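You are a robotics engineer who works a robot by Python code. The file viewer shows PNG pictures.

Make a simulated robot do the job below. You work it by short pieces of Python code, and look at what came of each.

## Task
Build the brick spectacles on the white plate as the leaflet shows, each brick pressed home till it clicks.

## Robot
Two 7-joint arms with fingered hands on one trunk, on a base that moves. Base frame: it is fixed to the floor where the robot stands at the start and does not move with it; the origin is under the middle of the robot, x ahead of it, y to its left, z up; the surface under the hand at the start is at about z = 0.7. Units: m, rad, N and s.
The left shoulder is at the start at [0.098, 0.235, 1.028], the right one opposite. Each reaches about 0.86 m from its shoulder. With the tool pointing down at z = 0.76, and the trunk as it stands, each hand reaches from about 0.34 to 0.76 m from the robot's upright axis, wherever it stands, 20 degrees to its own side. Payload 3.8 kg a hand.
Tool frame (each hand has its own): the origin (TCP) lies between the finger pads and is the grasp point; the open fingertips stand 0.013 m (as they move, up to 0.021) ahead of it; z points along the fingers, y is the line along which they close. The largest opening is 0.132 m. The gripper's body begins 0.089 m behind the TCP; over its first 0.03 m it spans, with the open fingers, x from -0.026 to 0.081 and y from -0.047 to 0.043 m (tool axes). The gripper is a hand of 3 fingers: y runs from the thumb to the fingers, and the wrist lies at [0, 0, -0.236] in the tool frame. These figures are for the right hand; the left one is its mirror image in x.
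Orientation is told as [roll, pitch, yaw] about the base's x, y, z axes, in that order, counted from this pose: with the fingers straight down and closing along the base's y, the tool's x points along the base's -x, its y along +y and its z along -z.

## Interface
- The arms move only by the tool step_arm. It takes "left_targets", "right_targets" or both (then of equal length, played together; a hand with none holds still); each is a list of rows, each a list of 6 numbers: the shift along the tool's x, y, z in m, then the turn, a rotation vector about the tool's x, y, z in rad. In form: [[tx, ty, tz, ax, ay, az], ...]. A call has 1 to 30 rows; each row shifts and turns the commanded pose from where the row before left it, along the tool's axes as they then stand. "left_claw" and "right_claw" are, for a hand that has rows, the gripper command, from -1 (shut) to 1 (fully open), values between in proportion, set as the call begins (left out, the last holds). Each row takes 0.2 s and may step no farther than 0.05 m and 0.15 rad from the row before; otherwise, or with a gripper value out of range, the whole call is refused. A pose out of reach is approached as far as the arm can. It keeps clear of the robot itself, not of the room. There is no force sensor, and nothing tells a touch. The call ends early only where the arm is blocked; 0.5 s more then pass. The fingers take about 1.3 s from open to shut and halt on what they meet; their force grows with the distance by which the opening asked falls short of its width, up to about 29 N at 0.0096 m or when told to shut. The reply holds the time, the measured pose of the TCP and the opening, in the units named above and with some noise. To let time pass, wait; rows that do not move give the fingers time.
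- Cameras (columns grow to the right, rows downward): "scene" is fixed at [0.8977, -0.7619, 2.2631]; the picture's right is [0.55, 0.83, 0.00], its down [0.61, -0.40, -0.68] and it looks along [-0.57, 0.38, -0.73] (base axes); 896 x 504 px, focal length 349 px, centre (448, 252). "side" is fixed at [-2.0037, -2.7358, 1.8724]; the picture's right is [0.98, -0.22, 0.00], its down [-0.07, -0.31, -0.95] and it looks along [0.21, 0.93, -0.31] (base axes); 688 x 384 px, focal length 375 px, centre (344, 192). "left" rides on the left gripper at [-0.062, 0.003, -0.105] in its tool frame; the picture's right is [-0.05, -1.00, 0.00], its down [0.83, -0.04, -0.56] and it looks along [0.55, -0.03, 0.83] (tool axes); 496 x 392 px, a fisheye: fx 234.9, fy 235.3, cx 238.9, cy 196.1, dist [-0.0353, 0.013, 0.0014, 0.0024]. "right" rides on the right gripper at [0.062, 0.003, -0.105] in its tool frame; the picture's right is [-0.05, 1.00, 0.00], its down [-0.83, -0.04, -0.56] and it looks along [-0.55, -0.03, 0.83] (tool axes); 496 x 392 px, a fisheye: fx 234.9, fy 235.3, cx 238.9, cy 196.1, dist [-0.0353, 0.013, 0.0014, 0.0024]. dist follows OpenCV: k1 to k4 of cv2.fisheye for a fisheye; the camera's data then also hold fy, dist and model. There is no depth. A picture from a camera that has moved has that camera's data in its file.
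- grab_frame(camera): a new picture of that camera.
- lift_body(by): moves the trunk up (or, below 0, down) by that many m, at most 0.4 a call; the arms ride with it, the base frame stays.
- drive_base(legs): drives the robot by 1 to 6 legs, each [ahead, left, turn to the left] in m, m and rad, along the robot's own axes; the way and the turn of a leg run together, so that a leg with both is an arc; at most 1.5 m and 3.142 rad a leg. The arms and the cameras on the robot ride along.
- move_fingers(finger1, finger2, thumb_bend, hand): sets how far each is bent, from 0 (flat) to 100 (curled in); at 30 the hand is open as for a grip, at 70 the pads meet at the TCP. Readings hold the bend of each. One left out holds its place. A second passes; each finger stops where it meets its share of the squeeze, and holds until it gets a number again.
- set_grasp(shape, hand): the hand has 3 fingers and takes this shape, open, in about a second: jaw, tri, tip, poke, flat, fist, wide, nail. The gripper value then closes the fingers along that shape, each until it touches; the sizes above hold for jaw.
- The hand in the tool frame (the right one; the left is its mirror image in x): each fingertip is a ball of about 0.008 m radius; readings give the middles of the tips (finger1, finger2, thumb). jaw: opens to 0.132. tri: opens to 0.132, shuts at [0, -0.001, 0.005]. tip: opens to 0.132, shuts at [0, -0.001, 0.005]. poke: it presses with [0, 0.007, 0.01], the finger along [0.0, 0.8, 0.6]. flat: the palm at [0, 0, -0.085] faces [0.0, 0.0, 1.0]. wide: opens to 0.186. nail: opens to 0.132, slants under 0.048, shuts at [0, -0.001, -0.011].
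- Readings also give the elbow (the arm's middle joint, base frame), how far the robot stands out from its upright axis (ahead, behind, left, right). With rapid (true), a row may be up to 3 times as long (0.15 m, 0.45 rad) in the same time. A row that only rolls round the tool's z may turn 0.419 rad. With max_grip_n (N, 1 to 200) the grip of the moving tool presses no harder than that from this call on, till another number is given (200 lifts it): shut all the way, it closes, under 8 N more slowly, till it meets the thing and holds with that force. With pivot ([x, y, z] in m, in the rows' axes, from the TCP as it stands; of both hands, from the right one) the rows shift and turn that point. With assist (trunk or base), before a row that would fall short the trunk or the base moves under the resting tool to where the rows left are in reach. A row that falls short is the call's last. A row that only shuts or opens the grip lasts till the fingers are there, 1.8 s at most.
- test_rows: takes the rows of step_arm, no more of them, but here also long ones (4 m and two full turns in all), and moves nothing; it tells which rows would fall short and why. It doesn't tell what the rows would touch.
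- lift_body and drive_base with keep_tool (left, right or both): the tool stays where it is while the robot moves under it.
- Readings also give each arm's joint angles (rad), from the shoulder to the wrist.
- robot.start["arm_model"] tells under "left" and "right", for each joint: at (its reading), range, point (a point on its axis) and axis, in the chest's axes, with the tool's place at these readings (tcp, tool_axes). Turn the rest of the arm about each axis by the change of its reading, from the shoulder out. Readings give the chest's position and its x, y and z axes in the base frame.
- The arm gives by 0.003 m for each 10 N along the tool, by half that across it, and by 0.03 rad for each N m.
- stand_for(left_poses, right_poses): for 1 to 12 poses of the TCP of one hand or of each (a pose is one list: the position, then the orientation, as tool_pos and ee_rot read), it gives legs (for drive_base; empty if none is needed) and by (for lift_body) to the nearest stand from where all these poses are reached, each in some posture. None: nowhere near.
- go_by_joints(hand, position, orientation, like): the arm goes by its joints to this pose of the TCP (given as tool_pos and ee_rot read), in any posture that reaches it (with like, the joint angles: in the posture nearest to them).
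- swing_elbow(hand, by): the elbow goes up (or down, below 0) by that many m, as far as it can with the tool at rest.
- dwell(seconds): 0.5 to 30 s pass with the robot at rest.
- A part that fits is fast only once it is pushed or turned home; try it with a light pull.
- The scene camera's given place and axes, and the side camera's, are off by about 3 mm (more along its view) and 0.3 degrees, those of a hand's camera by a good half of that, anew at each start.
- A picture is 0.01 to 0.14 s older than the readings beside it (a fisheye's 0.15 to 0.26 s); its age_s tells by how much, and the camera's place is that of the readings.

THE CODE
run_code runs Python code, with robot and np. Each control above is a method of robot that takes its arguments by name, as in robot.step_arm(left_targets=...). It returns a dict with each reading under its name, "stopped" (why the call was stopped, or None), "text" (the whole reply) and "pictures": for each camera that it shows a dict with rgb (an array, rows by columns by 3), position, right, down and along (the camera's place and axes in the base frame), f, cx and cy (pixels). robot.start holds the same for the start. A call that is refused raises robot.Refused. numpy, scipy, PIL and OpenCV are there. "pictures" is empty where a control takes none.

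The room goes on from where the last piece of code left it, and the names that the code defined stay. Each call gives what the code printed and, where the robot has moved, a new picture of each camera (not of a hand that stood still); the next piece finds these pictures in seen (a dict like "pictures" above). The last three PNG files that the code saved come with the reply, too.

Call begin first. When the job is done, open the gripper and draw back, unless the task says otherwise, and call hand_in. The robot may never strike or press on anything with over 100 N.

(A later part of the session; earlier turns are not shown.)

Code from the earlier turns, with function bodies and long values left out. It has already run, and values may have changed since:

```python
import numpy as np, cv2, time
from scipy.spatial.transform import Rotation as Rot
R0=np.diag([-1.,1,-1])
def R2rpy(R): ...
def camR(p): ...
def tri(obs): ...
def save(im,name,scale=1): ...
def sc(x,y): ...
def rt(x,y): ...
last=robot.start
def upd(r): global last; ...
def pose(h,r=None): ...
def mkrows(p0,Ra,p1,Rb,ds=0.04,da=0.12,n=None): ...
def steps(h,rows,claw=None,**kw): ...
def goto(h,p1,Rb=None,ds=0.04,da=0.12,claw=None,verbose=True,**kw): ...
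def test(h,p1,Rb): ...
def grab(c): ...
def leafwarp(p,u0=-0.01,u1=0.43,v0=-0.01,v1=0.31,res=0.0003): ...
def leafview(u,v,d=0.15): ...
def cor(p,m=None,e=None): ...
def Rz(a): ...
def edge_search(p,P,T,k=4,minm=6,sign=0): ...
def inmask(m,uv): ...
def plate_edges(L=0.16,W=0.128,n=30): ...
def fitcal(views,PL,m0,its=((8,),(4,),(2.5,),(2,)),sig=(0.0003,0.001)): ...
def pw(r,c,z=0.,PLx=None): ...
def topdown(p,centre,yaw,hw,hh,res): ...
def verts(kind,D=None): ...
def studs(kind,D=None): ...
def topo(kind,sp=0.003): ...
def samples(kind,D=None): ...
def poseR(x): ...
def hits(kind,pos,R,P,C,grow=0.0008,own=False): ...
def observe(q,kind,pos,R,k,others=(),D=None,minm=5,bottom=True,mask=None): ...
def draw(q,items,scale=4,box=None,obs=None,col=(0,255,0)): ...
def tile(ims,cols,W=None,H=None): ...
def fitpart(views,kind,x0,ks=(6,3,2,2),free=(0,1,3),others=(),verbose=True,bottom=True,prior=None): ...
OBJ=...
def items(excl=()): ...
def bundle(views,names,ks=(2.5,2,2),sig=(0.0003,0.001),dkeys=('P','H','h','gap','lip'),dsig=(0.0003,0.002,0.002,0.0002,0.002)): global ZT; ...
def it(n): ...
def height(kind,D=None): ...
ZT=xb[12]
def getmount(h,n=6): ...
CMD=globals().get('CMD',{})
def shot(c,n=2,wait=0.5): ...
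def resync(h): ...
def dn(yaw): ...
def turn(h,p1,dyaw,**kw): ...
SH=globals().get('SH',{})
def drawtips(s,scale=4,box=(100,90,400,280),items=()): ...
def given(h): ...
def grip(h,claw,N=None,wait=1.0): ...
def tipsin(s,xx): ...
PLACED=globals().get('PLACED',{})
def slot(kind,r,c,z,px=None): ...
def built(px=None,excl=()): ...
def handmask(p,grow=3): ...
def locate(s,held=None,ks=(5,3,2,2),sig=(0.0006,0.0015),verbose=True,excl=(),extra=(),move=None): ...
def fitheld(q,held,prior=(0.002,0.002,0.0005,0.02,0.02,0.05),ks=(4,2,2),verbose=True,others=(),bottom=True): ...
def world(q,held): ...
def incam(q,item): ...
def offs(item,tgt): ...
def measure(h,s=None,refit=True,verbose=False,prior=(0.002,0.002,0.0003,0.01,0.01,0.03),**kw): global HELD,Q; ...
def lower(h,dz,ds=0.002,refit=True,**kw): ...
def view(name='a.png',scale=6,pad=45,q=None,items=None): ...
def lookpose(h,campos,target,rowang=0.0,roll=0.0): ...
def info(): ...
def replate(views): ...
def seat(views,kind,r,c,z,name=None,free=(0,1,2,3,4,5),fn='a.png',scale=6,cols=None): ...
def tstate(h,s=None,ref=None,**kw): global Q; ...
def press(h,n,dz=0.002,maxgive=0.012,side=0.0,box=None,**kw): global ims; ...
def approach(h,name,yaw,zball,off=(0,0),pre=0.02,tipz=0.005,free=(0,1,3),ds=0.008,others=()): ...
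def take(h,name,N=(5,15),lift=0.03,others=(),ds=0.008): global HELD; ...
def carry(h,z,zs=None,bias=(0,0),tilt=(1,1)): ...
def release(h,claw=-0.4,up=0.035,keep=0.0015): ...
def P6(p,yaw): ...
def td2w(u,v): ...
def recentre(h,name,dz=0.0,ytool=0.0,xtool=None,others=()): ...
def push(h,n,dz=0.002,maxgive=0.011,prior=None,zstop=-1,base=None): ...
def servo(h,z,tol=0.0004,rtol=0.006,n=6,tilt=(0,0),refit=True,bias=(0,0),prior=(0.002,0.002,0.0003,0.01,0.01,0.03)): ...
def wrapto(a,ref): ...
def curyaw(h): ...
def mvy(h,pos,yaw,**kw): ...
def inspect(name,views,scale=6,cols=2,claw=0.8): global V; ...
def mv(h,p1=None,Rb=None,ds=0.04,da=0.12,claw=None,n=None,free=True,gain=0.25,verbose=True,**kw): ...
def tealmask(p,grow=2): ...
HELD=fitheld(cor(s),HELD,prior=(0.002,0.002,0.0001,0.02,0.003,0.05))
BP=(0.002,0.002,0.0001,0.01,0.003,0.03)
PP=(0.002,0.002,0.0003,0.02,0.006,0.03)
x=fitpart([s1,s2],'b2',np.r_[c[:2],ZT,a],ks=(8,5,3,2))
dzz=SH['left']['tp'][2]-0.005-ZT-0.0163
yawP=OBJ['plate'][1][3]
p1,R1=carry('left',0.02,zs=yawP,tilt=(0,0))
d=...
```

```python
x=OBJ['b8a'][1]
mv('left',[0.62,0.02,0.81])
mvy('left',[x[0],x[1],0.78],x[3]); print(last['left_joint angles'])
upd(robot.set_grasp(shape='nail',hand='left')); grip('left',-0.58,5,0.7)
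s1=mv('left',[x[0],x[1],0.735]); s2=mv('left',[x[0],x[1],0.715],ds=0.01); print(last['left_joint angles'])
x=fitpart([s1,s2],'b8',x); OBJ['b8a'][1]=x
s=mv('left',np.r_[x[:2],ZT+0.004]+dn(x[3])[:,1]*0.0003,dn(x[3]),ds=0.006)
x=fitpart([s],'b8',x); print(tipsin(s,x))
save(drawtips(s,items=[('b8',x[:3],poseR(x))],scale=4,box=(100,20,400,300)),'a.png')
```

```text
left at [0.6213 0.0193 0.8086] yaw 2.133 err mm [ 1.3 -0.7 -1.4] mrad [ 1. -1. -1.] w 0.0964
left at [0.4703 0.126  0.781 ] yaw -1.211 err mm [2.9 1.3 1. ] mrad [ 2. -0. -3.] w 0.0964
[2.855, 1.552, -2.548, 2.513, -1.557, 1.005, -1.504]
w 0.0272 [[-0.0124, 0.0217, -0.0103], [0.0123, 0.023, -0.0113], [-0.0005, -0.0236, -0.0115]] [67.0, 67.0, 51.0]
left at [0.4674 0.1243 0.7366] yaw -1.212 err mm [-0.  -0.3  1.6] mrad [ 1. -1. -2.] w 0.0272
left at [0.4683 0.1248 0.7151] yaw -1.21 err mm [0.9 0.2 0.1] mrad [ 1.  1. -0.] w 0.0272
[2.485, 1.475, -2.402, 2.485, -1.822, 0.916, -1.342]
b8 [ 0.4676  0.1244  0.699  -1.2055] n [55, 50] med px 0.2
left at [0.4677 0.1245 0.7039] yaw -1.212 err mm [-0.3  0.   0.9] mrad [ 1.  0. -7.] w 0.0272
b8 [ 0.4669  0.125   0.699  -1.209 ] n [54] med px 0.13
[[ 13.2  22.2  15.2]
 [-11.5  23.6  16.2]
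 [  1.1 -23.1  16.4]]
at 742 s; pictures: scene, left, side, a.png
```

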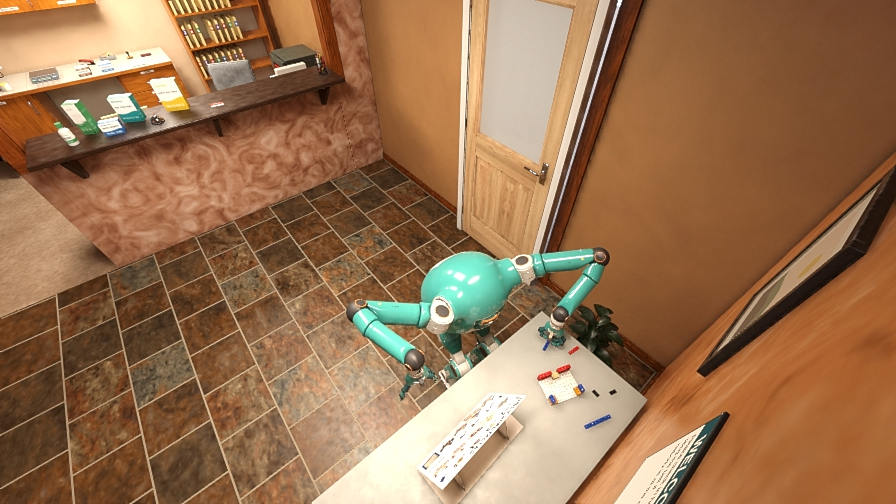

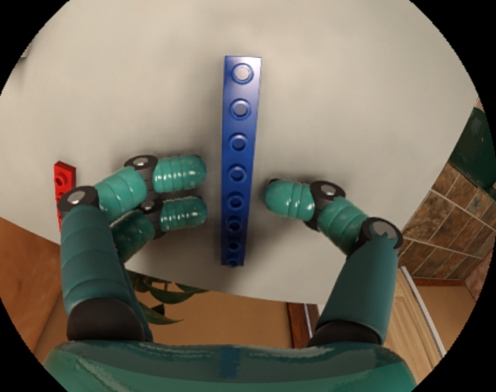

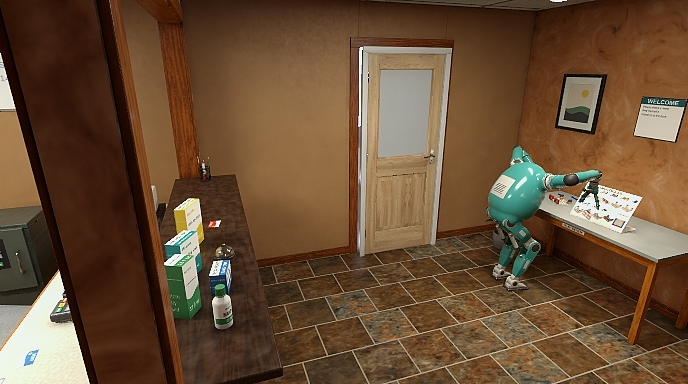

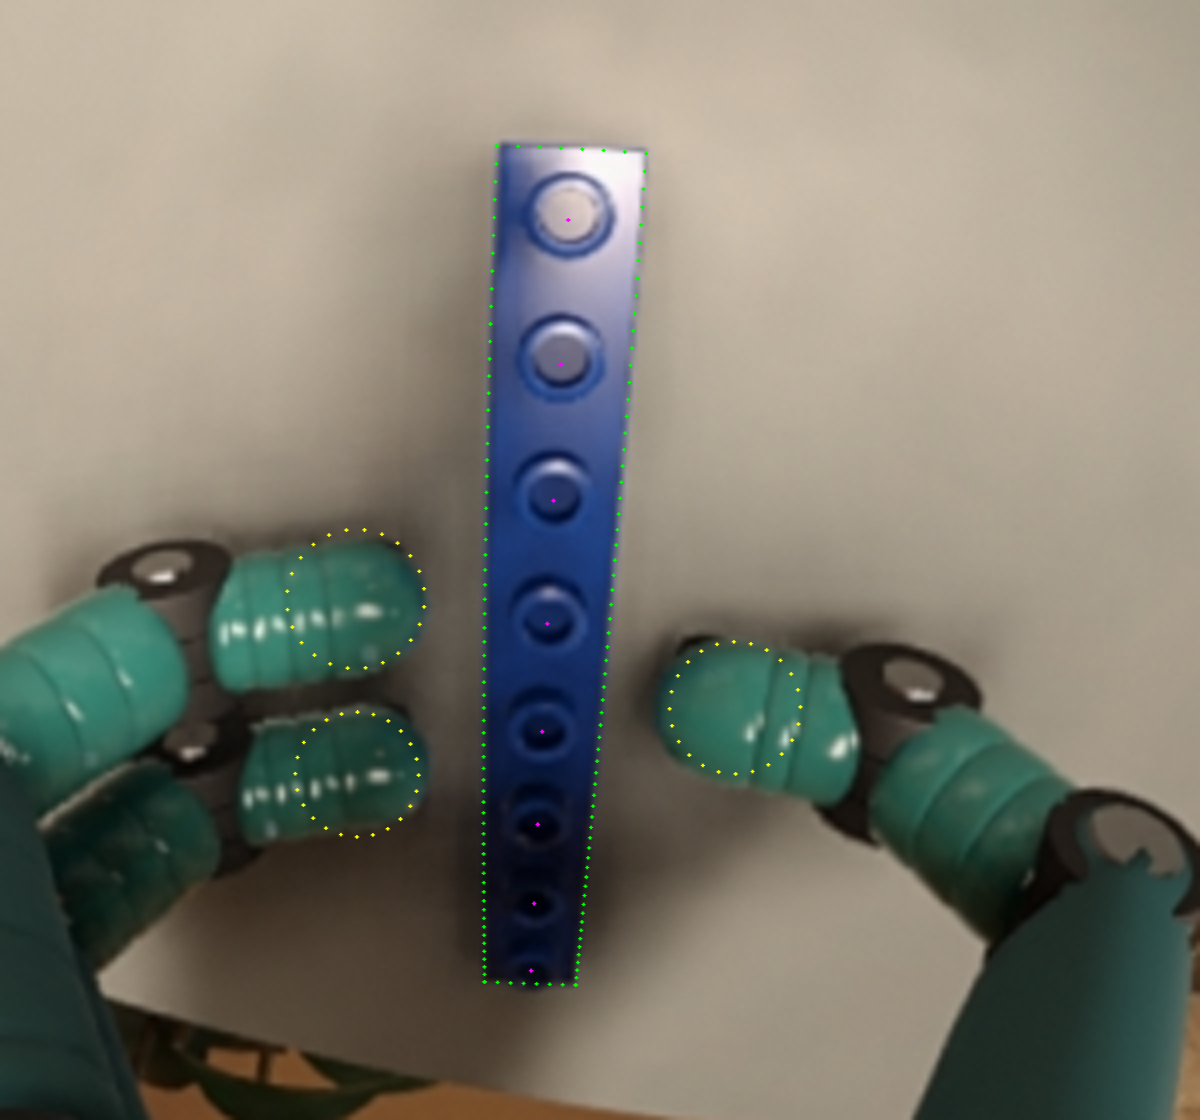

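```python
def touchdown(h,name,z0=0.0015,dz=0.001,n=8,thr=0.0012,others=()):
    kind,x=OBJ[name]; rec=[]
    s=mv(h,np.r_[CMD[h][0][:2],ZT+z0],ds=0.004,free=False,verbose=False)
    for i in range(n+1):
        x1=fitpart([s],kind,x,free=(0,1,2,3),ks=(4,2,2),verbose=False,others=others,prior=[.01,.01,0.0006,.3])
        zt=s['tp'][2]-x1[2]; g=zt-(CMD[h][0][2]-ZT); rec.append(g)
        print('tcp over table',round(zt*1000,1),'give',round(g*1000,1),'tips z',(s['tips'][:,2]*1000).round(1),'y',(s['tips'][:,1]*1000).round(1))
        if i==n or (i>=2 and g-np.mean(rec[:2])>thr): break
        s=mv(h,CMD[h][0]-[0,0,dz],free=False,verbose=False)
    return s
s=touchdown('left','b8a')
save(drawtips(s,items=[it('b8a')],scale=5,box=(100,100,400,280)),'a.png')
```

```text
tcp over table 1.6 give 0.1 tips z [-10.3 -11.3 -11.5] y [ 21.7  23.  -23.6]
tcp over table -0.2 give -0.7 tips z [-10.3 -11.3 -11.5] y [ 21.7  23.  -23.6]
tcp over table -1.1 give -0.6 tips z [-10.3 -11.3 -11.5] y [ 21.7  23.  -23.6]
tcp over table -1.8 give -0.3 tips z [-10.7 -11.3 -11.5] y [ 22.7  23.  -23.6]
tcp over table -2.5 give 0.0 tips z [-10.7 -11.3 -11.5] y [ 22.7  23.  -23.6]
tcp over table -2.4 give 1.1 tips z [-10.7 -11.3 -11.5] y [ 22.7  23.  -23.6]
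at 748 s; pictures: scene, left, side, a.png
```

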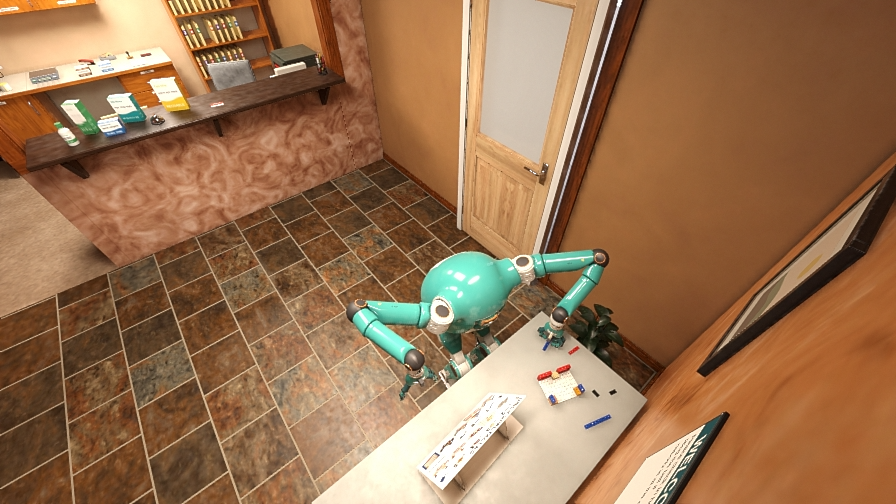

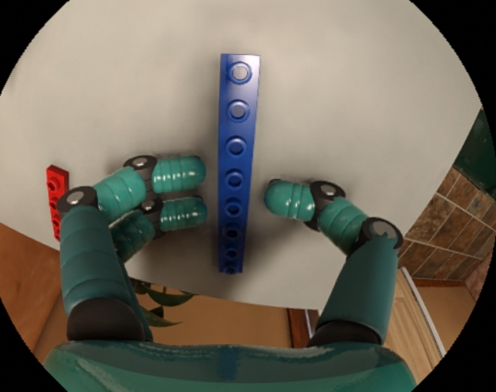

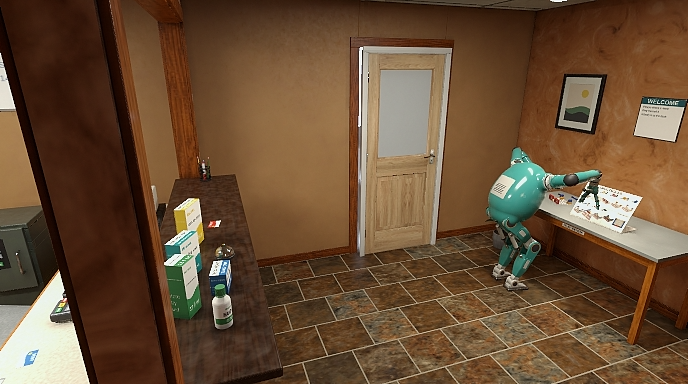

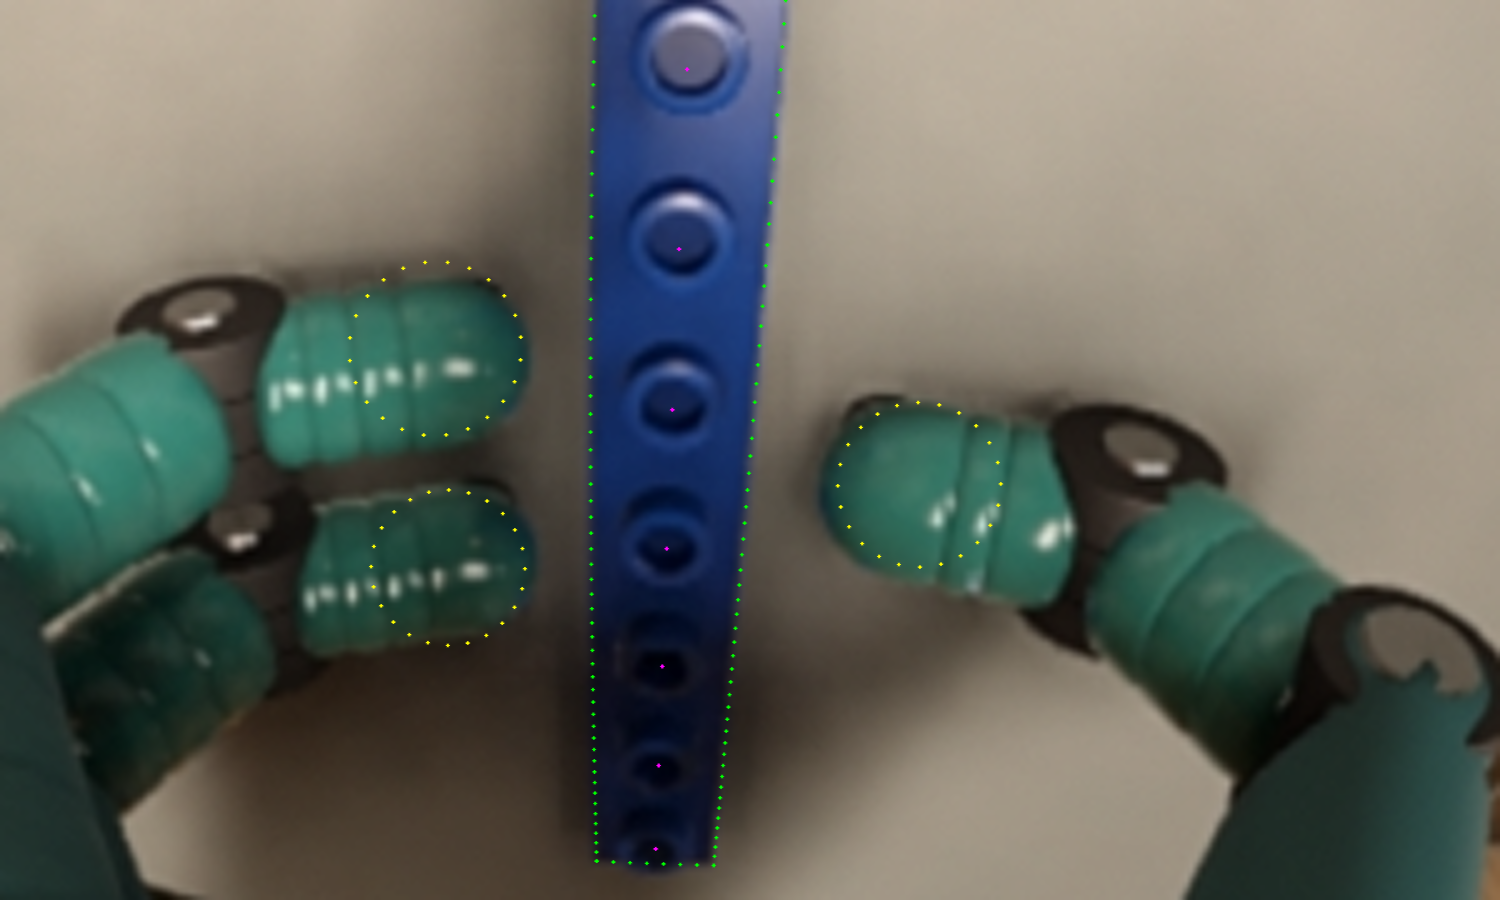

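```python
grip('left',-1,5,0.7); s=shot('left')
x=fitpart([s],'b8',OBJ['b8a'][1],ks=(6,3,2,2)); print(tipsin(s,x))
x6=fitpart([s],'b8',np.r_[x,0,0],free=range(6),prior=[.01,.01,0.001,.3,.1,.05]); print(x6)
save(drawtips(s,items=[('b8',x[:3],poseR(x))],scale=4,box=(100,20,400,300)),'a.png')
```

```text
w 0.0117 [[-0.0126, 0.0118, -0.0111], [0.0115, 0.0123, -0.0104], [0.0002, -0.0168, -0.0113]] [73.0, 73.0, 55.0]
b8 [ 0.465   0.1232  0.699  -1.202 ] n [41] med px 0.2
[[ 12.2  13.7   9.3]
 [-11.9  14.4   8.7]
 [ -0.9 -14.8   9.5]]
b8 [ 0.465   0.1232  0.6995 -1.2027  0.0018  0.0044] n [41] med px 0.15
[ 0.46504257  0.12322104  0.69945316 -1.20274302  0.00182883  0.00443619]
at 750 s; pictures: scene, left, side, a.png
```

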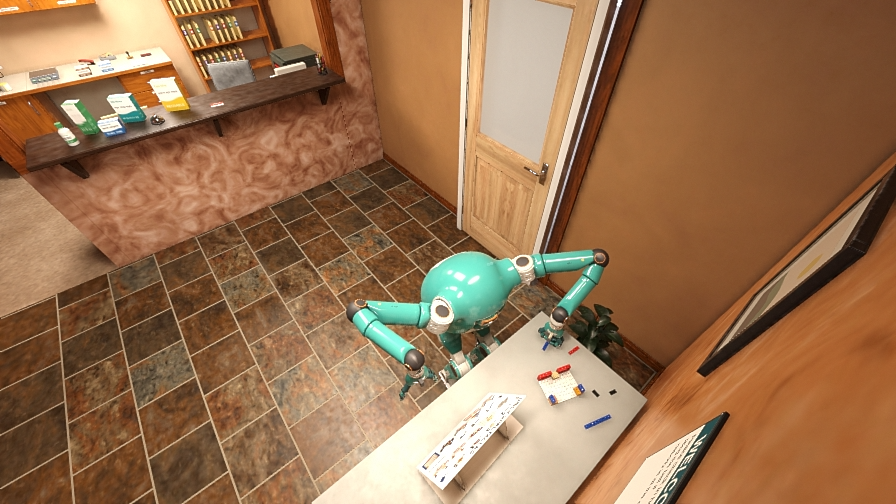

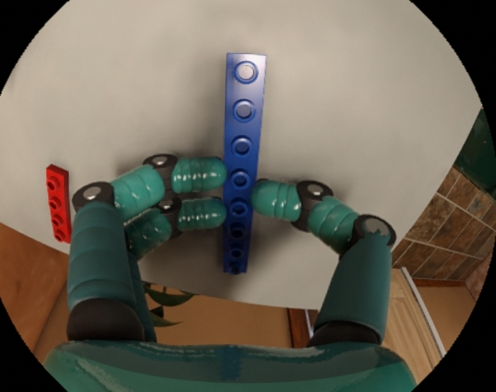

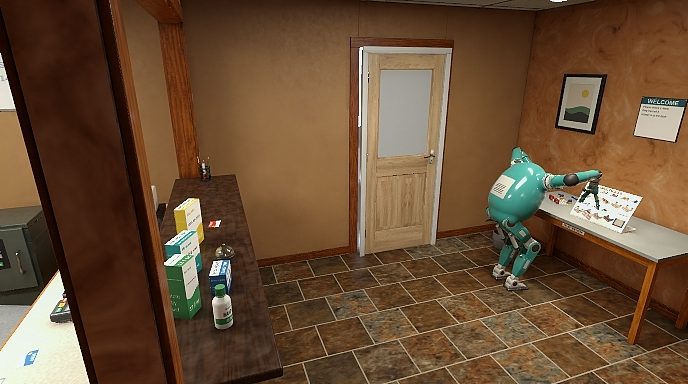

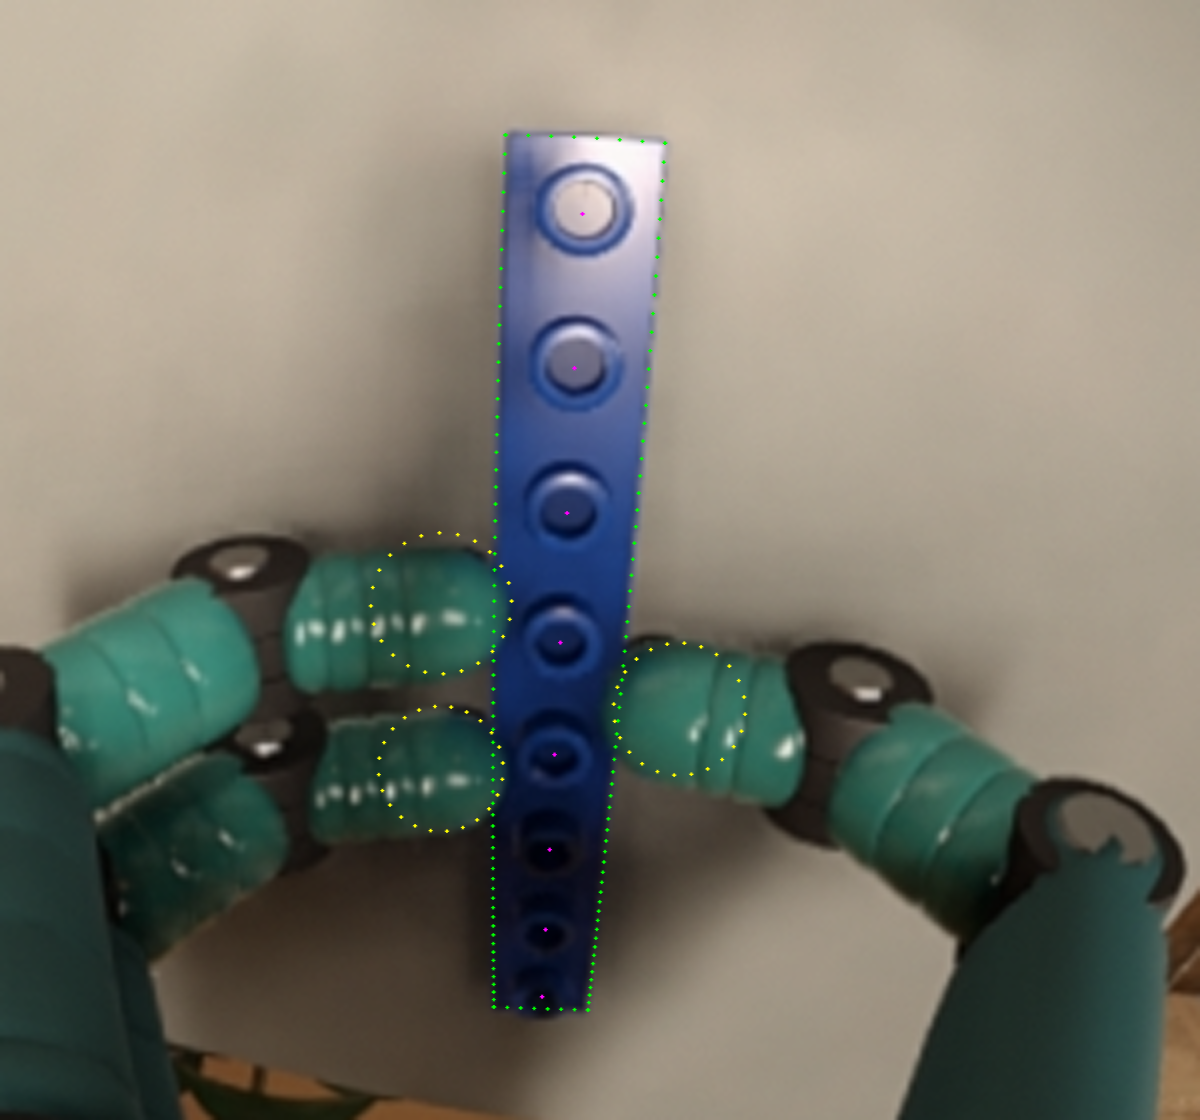

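```python
HELD=incam(cor(s),('b8',x6[:3],Rz(x6[3])))
FP=(0.002,0.002,0.001,0.08,0.03,0.05)
def heldstate(s,prior=FP):
    global HELD
    q=cor(s); HELD=fitheld(q,HELD,prior=prior); it_=world(q,HELD)
    print('in tool',(s['tR'].T@(it_[1]-s['tp'])*1000).round(1),'rot',(Rot.from_matrix(dn(R2rpy(s['tR'])[2]).T@s['tR']@s['tR'].T@it_[2]@R0.T).as_rotvec()*1000).round(0),'w',s['width'],(s['tips']*1000).round(1).tolist()); return q
heldstate(s)
s=mv('left',CMD['left'][0]+[0,0,0.012],ds=0.006,free=False); q=heldstate(s)
upd(robot.dwell(seconds=3)); s=shot('left'); q=heldstate(s)
save(draw(q,[world(q,HELD)],4,(140,20,340,300)),'a.png')
```

```text
held change [-0.1  0.  -0.1  2.9  2.1 -0.2] n 41 cost/n 0.065
in tool [-0.6 -2.  -2.4] rot [-3.  2. -8.] w 0.0111 [[-12.6, 11.8, -11.1], [11.5, 12.3, -10.4], [0.2, -16.8, -11.3]]
left at [0.4676 0.124  0.7067] yaw -1.21 err mm [-0.3 -0.5 -0.8] mrad [ 2.  0. -5.] w 0.0088
 held change [ 0.1 -0.7 -0.   0.3  0.6 -0.8] n 26 cost/n 0.106
in tool [-0.7 -1.2 -2. ] rot [-0.  2. -8.] w 0.0088 [[-12.0, 10.5, -11.1], [11.7, 11.0, -11.0], [0.0, -15.5, -11.8]]
 held change [-0.  -0.  -0.   1.5  0.6  0.1] n 26 cost/n 0.106
in tool [-0.7 -1.2 -2. ] rot [-1.  3. -8.] w 0.0088 [[-12.0, 10.5, -11.1], [11.7, 11.0, -11.0], [0.0, -15.5, -11.8]]
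at 755 s; pictures: scene, left, side, a.png
```

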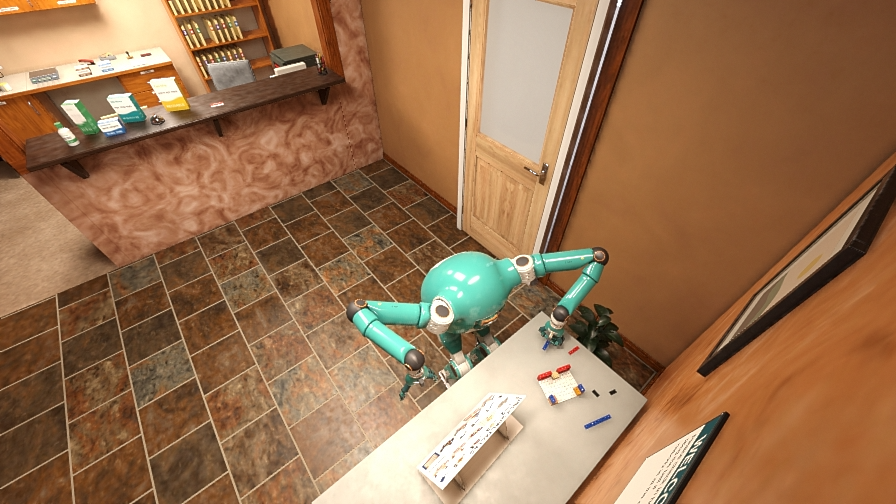

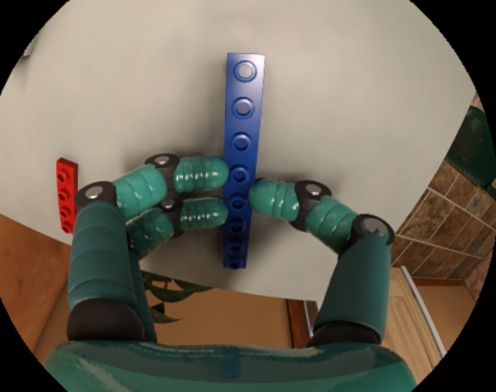

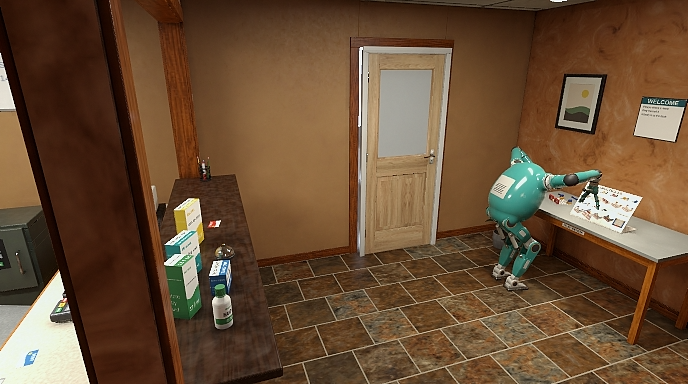

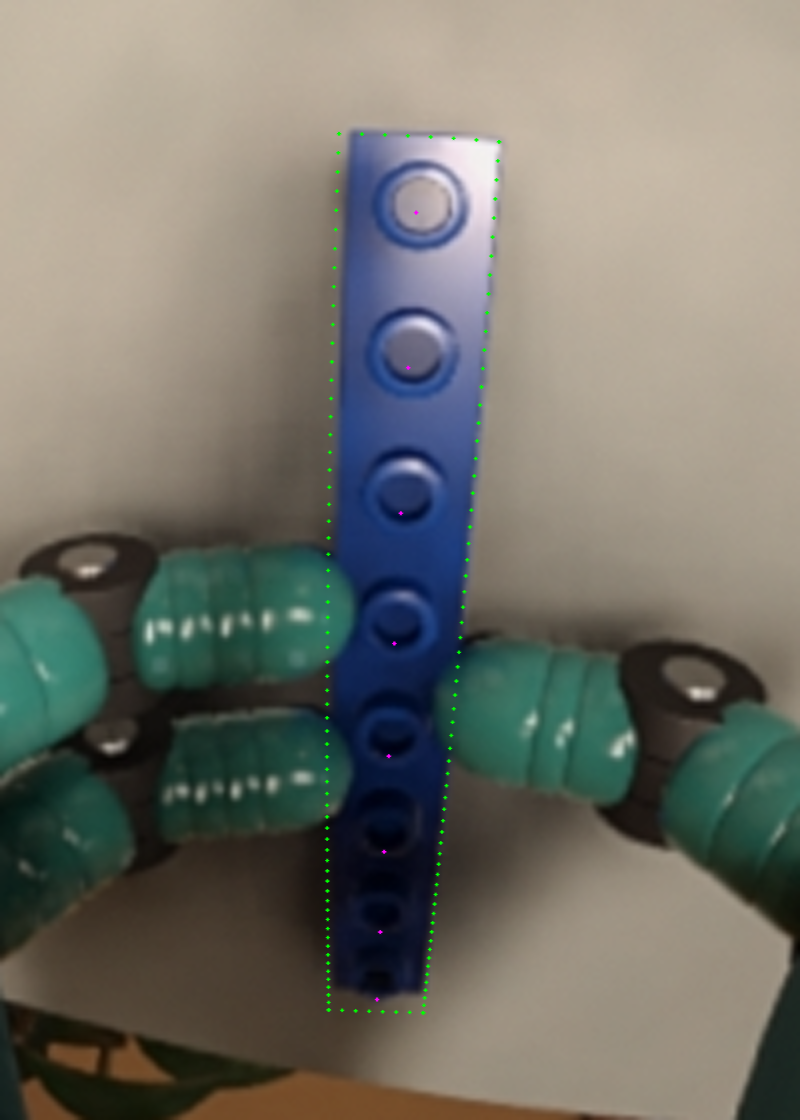

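```python
q=cor(s); best=[]
for dz in np.arange(0,0.012,0.002):
    x0=np.r_[x[:2],ZT+dz,x[3],0,0]
    xf=fitpart([s],'b8',x0,free=range(6),ks=(4,3,2,2),prior=[.01,.01,0.004,.3,.05,.05]); 
print('tcp z',s['tp'][2]-ZT)
save(draw(q,[('b8',xf[:3],poseR(xf))],4,(140,20,340,300)),'a.png')
```

```text
b8 [ 0.4661  0.1226  0.7044 -1.2037 -0.0194  0.0083] n [42] med px 0.21
b8 [ 0.4661  0.1226  0.7043 -1.2037 -0.0195  0.0087] n [42] med px 0.21
b8 [ 0.4661  0.1226  0.7045 -1.2039 -0.0194  0.0069] n [42] med px 0.2
b8 [ 0.4661  0.1226  0.7046 -1.2041 -0.0195  0.0041] n [42] med px 0.19
b8 [ 0.4661  0.1226  0.7047 -1.2042 -0.0194  0.0029] n [42] med px 0.2
b8 [ 0.4661  0.1226  0.7047 -1.2042 -0.0194  0.0028] n [42] med px 0.2
tcp z 0.0076434006956380696
at 755 s; pictures: a.png
```

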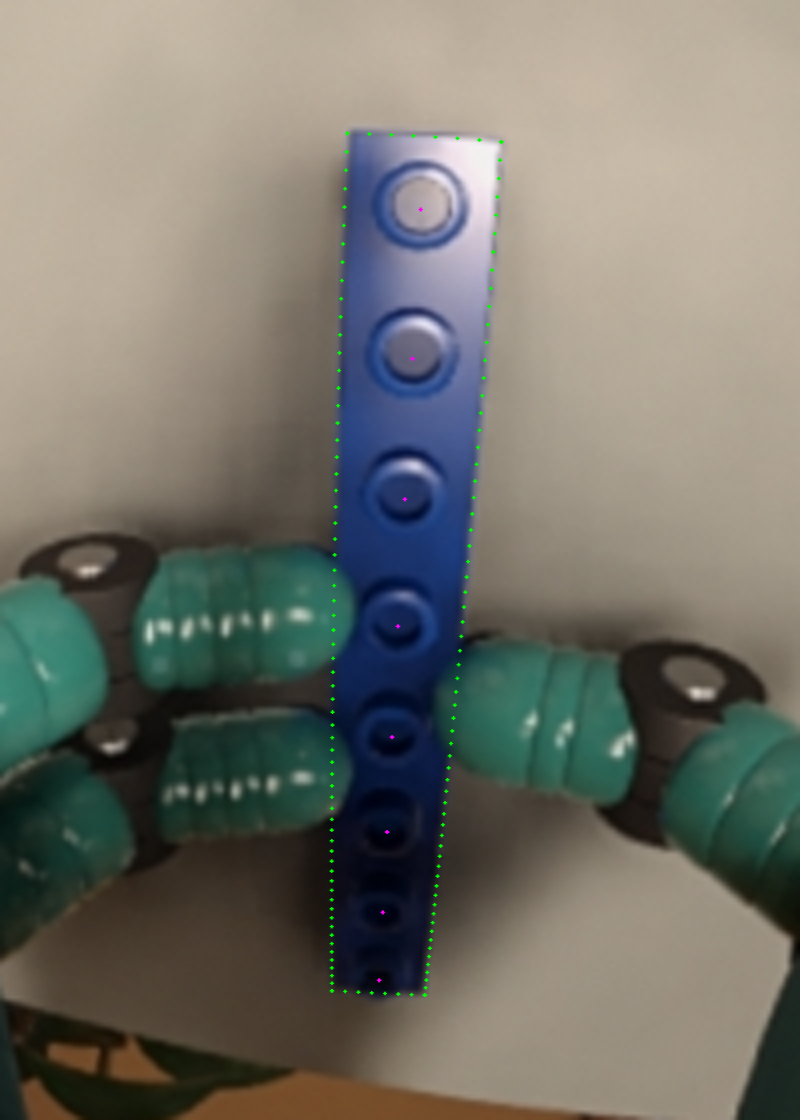

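```python
HELD=incam(q,('b8',xf[:3],poseR(xf)))
yawP=OBJ['plate'][1][3]
s=mv('left',[0.49,0.11,0.708],dn(yawP),da=0.06); q=heldstate(s)
upd(robot.dwell(seconds=8)); s=shot('left'); q=heldstate(s)
save(draw(q,[world(q,HELD)],4,(140,20,340,300)),'a.png'); print(last['left_joint angles'])
```

```text
left at [0.4891 0.1102 0.7067] yaw -0.26 err mm [-0.9  0.2 -1.3] mrad [-0.  4. -4.] w 0.0088
 held change [  0.4   0.1   0.9 -13.6  13.9  -4.3] n 45 cost/n 0.083
in tool [-0.6 -2.2  2.8] rot [35. 19. -2.] w 0.0088 [[-12.0, 10.5, -11.1], [11.7, 11.0, -11.0], [0.0, -15.5, -11.8]]
 held change [ 0.2  0.5  0.4  6.6  9.6 -0.4] n 45 cost/n 0.069
in tool [-0.6 -2.6  3.2] rot [28. 29. -1.] w 0.0082 [[-12.0, 10.5, -11.1], [11.7, 11.0, -11.0], [0.8, -16.8, -12.4]]
[2.224, 1.466, -2.075, 2.417, -1.784, 1.026, -0.424]
at 768 s; pictures: scene, left, side, a.png
```

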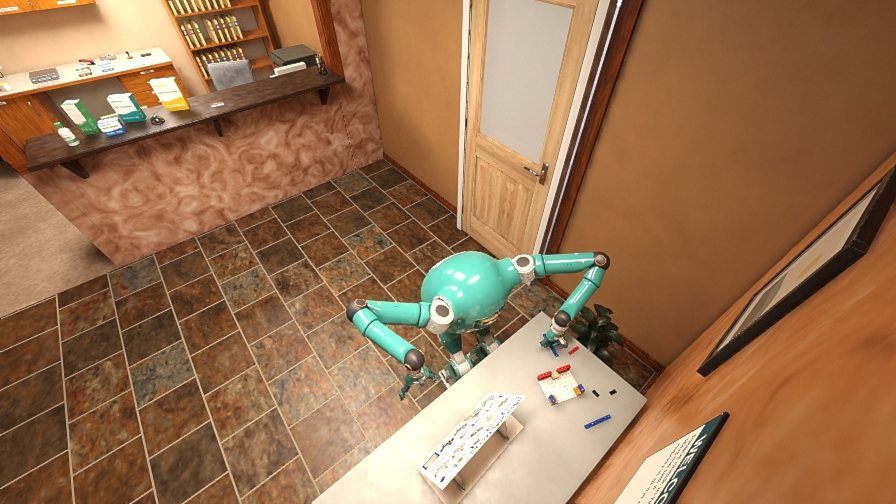

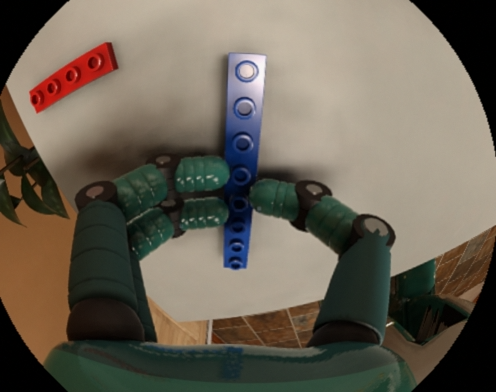

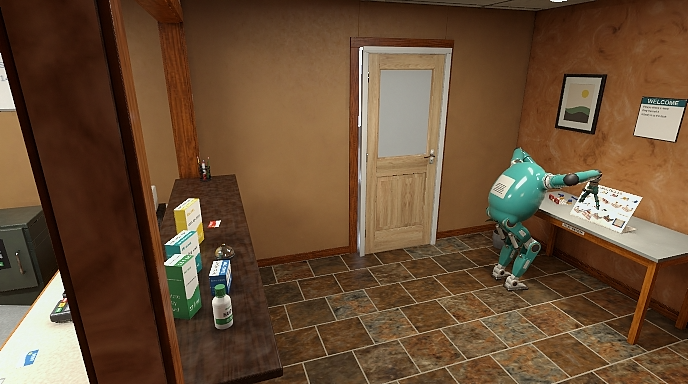

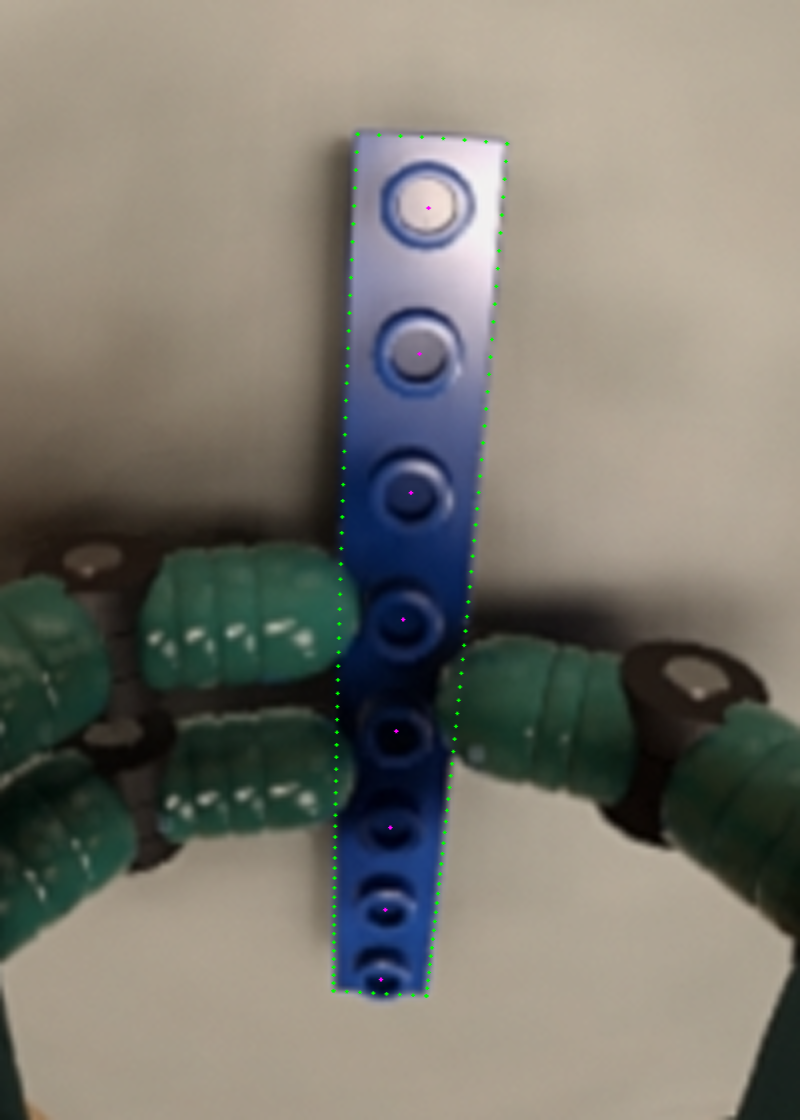

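```python
def levelheld(s,zt):
    """restart the held fit from a level pose with its underside at tool z = zt"""
    global HELD
    q=cor(s); it_=world(q,HELD); pl=s['tR'].T@(it_[1]-s['tp']); pl[2]=zt
    Rl_=s['tR'].T@it_[2]; a=np.arctan2((R0@Rl_)[1,0],(R0@Rl_)[0,0])
    HELD=incam(q,(it_[0],s['tp']+s['tR']@pl,s['tR']@R0@Rz(a)))
levelheld(s,0.0022)
LP_=(0.002,0.002,0.0002,0.005,0.001,0.03)
q=heldstate(s,LP_)
TG=slot('b8',3.5,0,0.0384)
p1,R1=carry('left',0.018,zs=yawP,tilt=(0,0)); print(p1,R2rpy(R1))
s=mv('left',np.r_[CMD['left'][0][:2],0.772],ds=0.012)
s=mv('left',np.r_[p1[:2],0.772],R1,ds=0.02); s=mv('left',p1,R1,ds=0.008)
servo('left',0.012,n=1,prior=LP_,tol=0.0006)
servo('left',0.0075,n=5,prior=LP_,tol=0.0005,rtol=0.004)
view(pad=30)
```

```text
held change [ 0.  -0.2 -0.   0.1  0.1 -0.5] n 44 cost/n 0.095
in tool [-0.6 -2.5  2.2] rot [ 1.  4. -0.] w 0.0082 [[-12.0, 10.5, -11.1], [11.7, 11.0, -11.0], [0.8, -16.8, -12.4]]
[0.67430163 0.07120691 0.76421143] [ 0.         0.        -0.2573046]
left at [0.4892 0.1101 0.7724] yaw -0.26 err mm [-0.6  0.1  0.4] mrad [-0.  2. -3.] w 0.0082
left at [0.6734 0.071  0.7724] yaw -0.263 err mm [-0.9 -0.2  0.4] mrad [-5. -1. -6.] w 0.0087
left at [0.6731 0.0711 0.7657] yaw -0.261 err mm [-1.2 -0.1  1.5] mrad [-3. -1. -3.] w 0.0087
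  off mm [-1.23 -0.45 19.17] mrad [-2. -2. -4.] | tool-cmd [-1.1 -0.5  0.7] e [-0.3 -0.6 -0.3  0.4 -0.3 -1.1] w 0.0087
  off mm [-0.69  0.98 11.81] mrad [-0. -2. -4.] | tool-cmd [-1.3  0.7  0.5] e [ 0.6  0.  -0.9  0.5 -0.6 -1.7] w 0.0087
  off mm [-0.64  1.09 12.08] mrad [-0. -2. -4.] | tool-cmd [-1.3  0.8  0.7] e [ 0.6  0.2 -0.7  0.3 -0.6 -1.3] w 0.0087
  off mm [ 0.57 -0.37  7.45] mrad [-2. -2. -4.] | tool-cmd [-1.3  0.2  1. ] e [-0.8  0.2 -0.3  0.8 -0.1 -1.7] w 0.0087
  off mm [ 0.59 -0.3   7.42] mrad [-2. -2.  5.] | tool-cmd [-1.1  0.   0.9] e [-0.8 -0.3  0.3  0.5  0.2 -2.1] w 0.0087
  off mm [ 0.61 -0.33  7.44] mrad [-2. -1.  5.] | tool-cmd [-0.9 -0.2  0.8] e [-0.8 -0.2  0.3  0.5  0.2 -2. ] w 0.0087
  off mm [ 0.45 -0.44  6.94] mrad [-2. -2. -3.] | tool-cmd [-0.8 -0.5  0.2] e [-0.1  0.8  1.   0.5  0.4 -1.9] w 0.0087
at 780 s; pictures: scene, left, side, a.png
```

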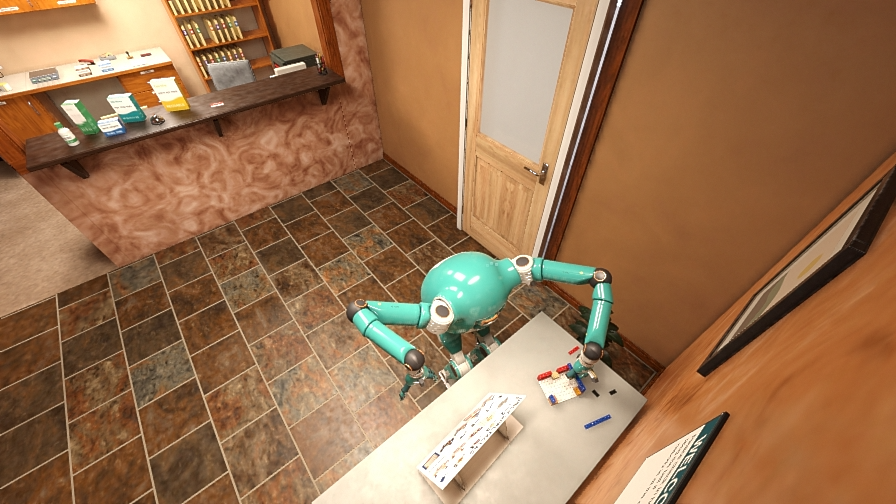

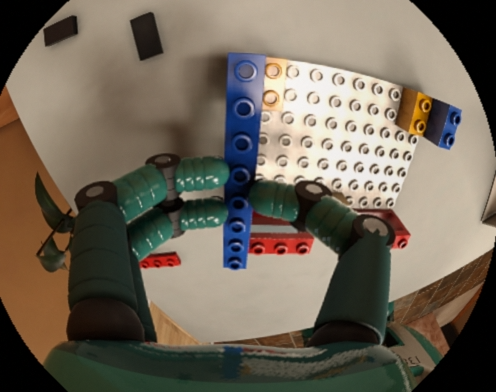

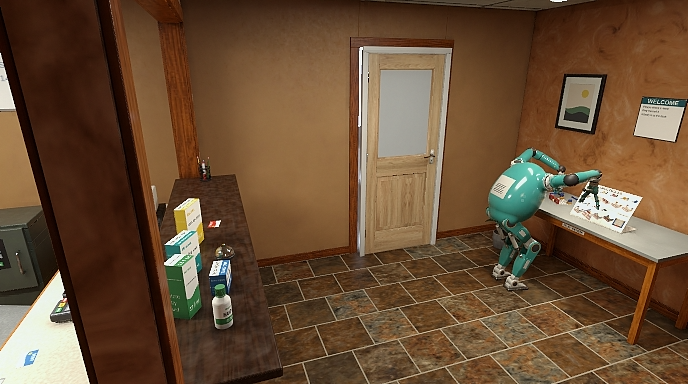

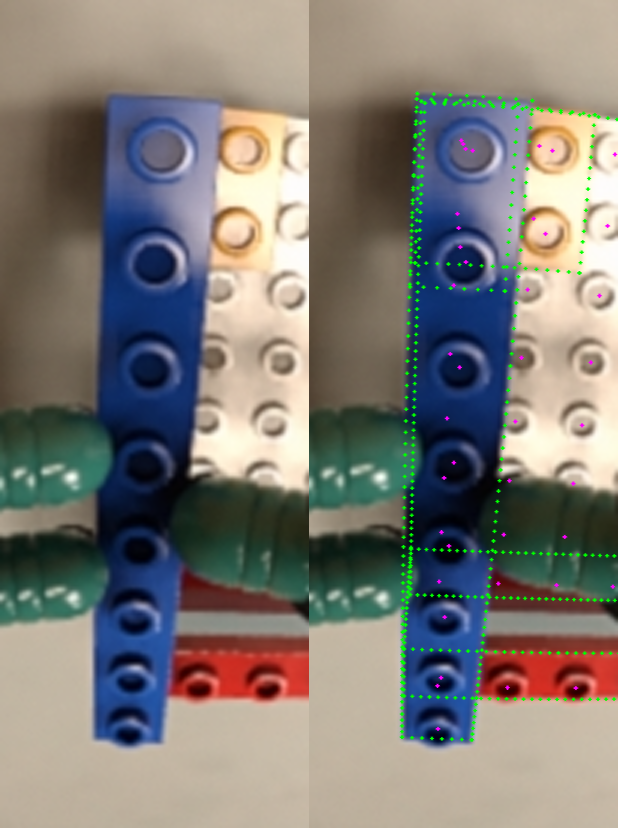

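```python
LQ=(0.002,0.002,0.0015,0.02,0.01,0.03)
for i in range(9):
    d,rv=lower('left',0.0015,prior=LQ); g=Q['tp']-CMD['left'][0]
    print('     tcp z over slot',((Q['tp'][2]-TG[1][2])*1000).round(1),last['left_fingertips'])
    if g[2]>0.0035 or np.abs(d[:2]).max()>0.002: break
view(pad=30)
```

```text
off mm [ 0.57 -0.15  6.06] mrad [-3.  2. -3.] | tool-cmd [-0.6 -0.3  0.3] e [-0.2  0.6  0.   0.9 -0.1 -0.9] w 0.0087
     tcp z over slot 7.7 [[-0.012, 0.0105, -0.0111], [0.0117, 0.011, -0.011], [0.0003, -0.0148, -0.012]]
  off mm [ 0.51 -0.21  3.96] mrad [-4.  1. -3.] | tool-cmd [-0.7 -0.4 -0.3] e [-0.6  0.2  0.7  0.8  0.5 -0.8] w 0.0087
     tcp z over slot 5.6 [[-0.012, 0.0105, -0.0111], [0.0117, 0.011, -0.011], [0.0003, -0.0148, -0.012]]
  off mm [0.44 0.16 3.45] mrad [-5.  3. -2.] | tool-cmd [-0.7 -0.1  0.7] e [-0.2  0.3 -0.7  1.2 -0.5 -0.7] w 0.0088
     tcp z over slot 5.1 [[-0.012, 0.0105, -0.0111], [0.0117, 0.011, -0.011], [0.0003, -0.0148, -0.012]]
  off mm [0.37 0.3  2.56] mrad [-7.  2. -3.] | tool-cmd [-0.8 -0.3  1.3] e [-1.1  0.5  0.5  1.1  0.7  0.4] w 0.009
     tcp z over slot 4.2 [[-0.0123, 0.0122, -0.0111], [0.0117, 0.011, -0.011], [0.0003, -0.0147, -0.0131]]
  off mm [0.37 0.38 2.16] mrad [-9.  1. -3.] | tool-cmd [-0.8 -0.2  2.4] e [-1.  -0.6 -0.4  0.9  0.2  1.1] w 0.0095
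     tcp z over slot 3.9 [[-0.0123, 0.0122, -0.0111], [0.0119, 0.011, -0.0114], [0.0004, -0.0149, -0.0117]]
  off mm [ 0.36 -0.01  0.63] mrad [-11.  -3.  -3.] | tool-cmd [-0.8 -0.1  2.5] e [ 0.1  1.1 -0.1  1.4  0.1  1.5] w 0.0093
     tcp z over slot 2.5 [[-0.0115, 0.0114, -0.0111], [0.0119, 0.011, -0.0114], [0.0001, -0.0161, -0.0117]]
  off mm [-0.23 -0.25  0.41] mrad [-11.  -9.  -4.] | tool-cmd [-0.7  0.   3.5] e [ 0.4 -0.1 -0.4  1.   0.   0.3] w 0.01
     tcp z over slot 1.9 [[-0.012, 0.0108, -0.012], [0.0119, 0.011, -0.0114], [0.0001, -0.0161, -0.0117]]
  off mm [-0.11 -0.24  0.32] mrad [-10.  -8.  -4.] | tool-cmd [-0.6 -0.   4.4] e [-0.6  1.   0.2  0.8  0.1 -0.1] w 0.01
     tcp z over slot 1.4 [[-0.0117, 0.0109, -0.0103], [0.0119, 0.011, -0.0114], [0.0001, -0.0161, -0.0117]]
at 787 s; pictures: scene, left, side, a.png
```

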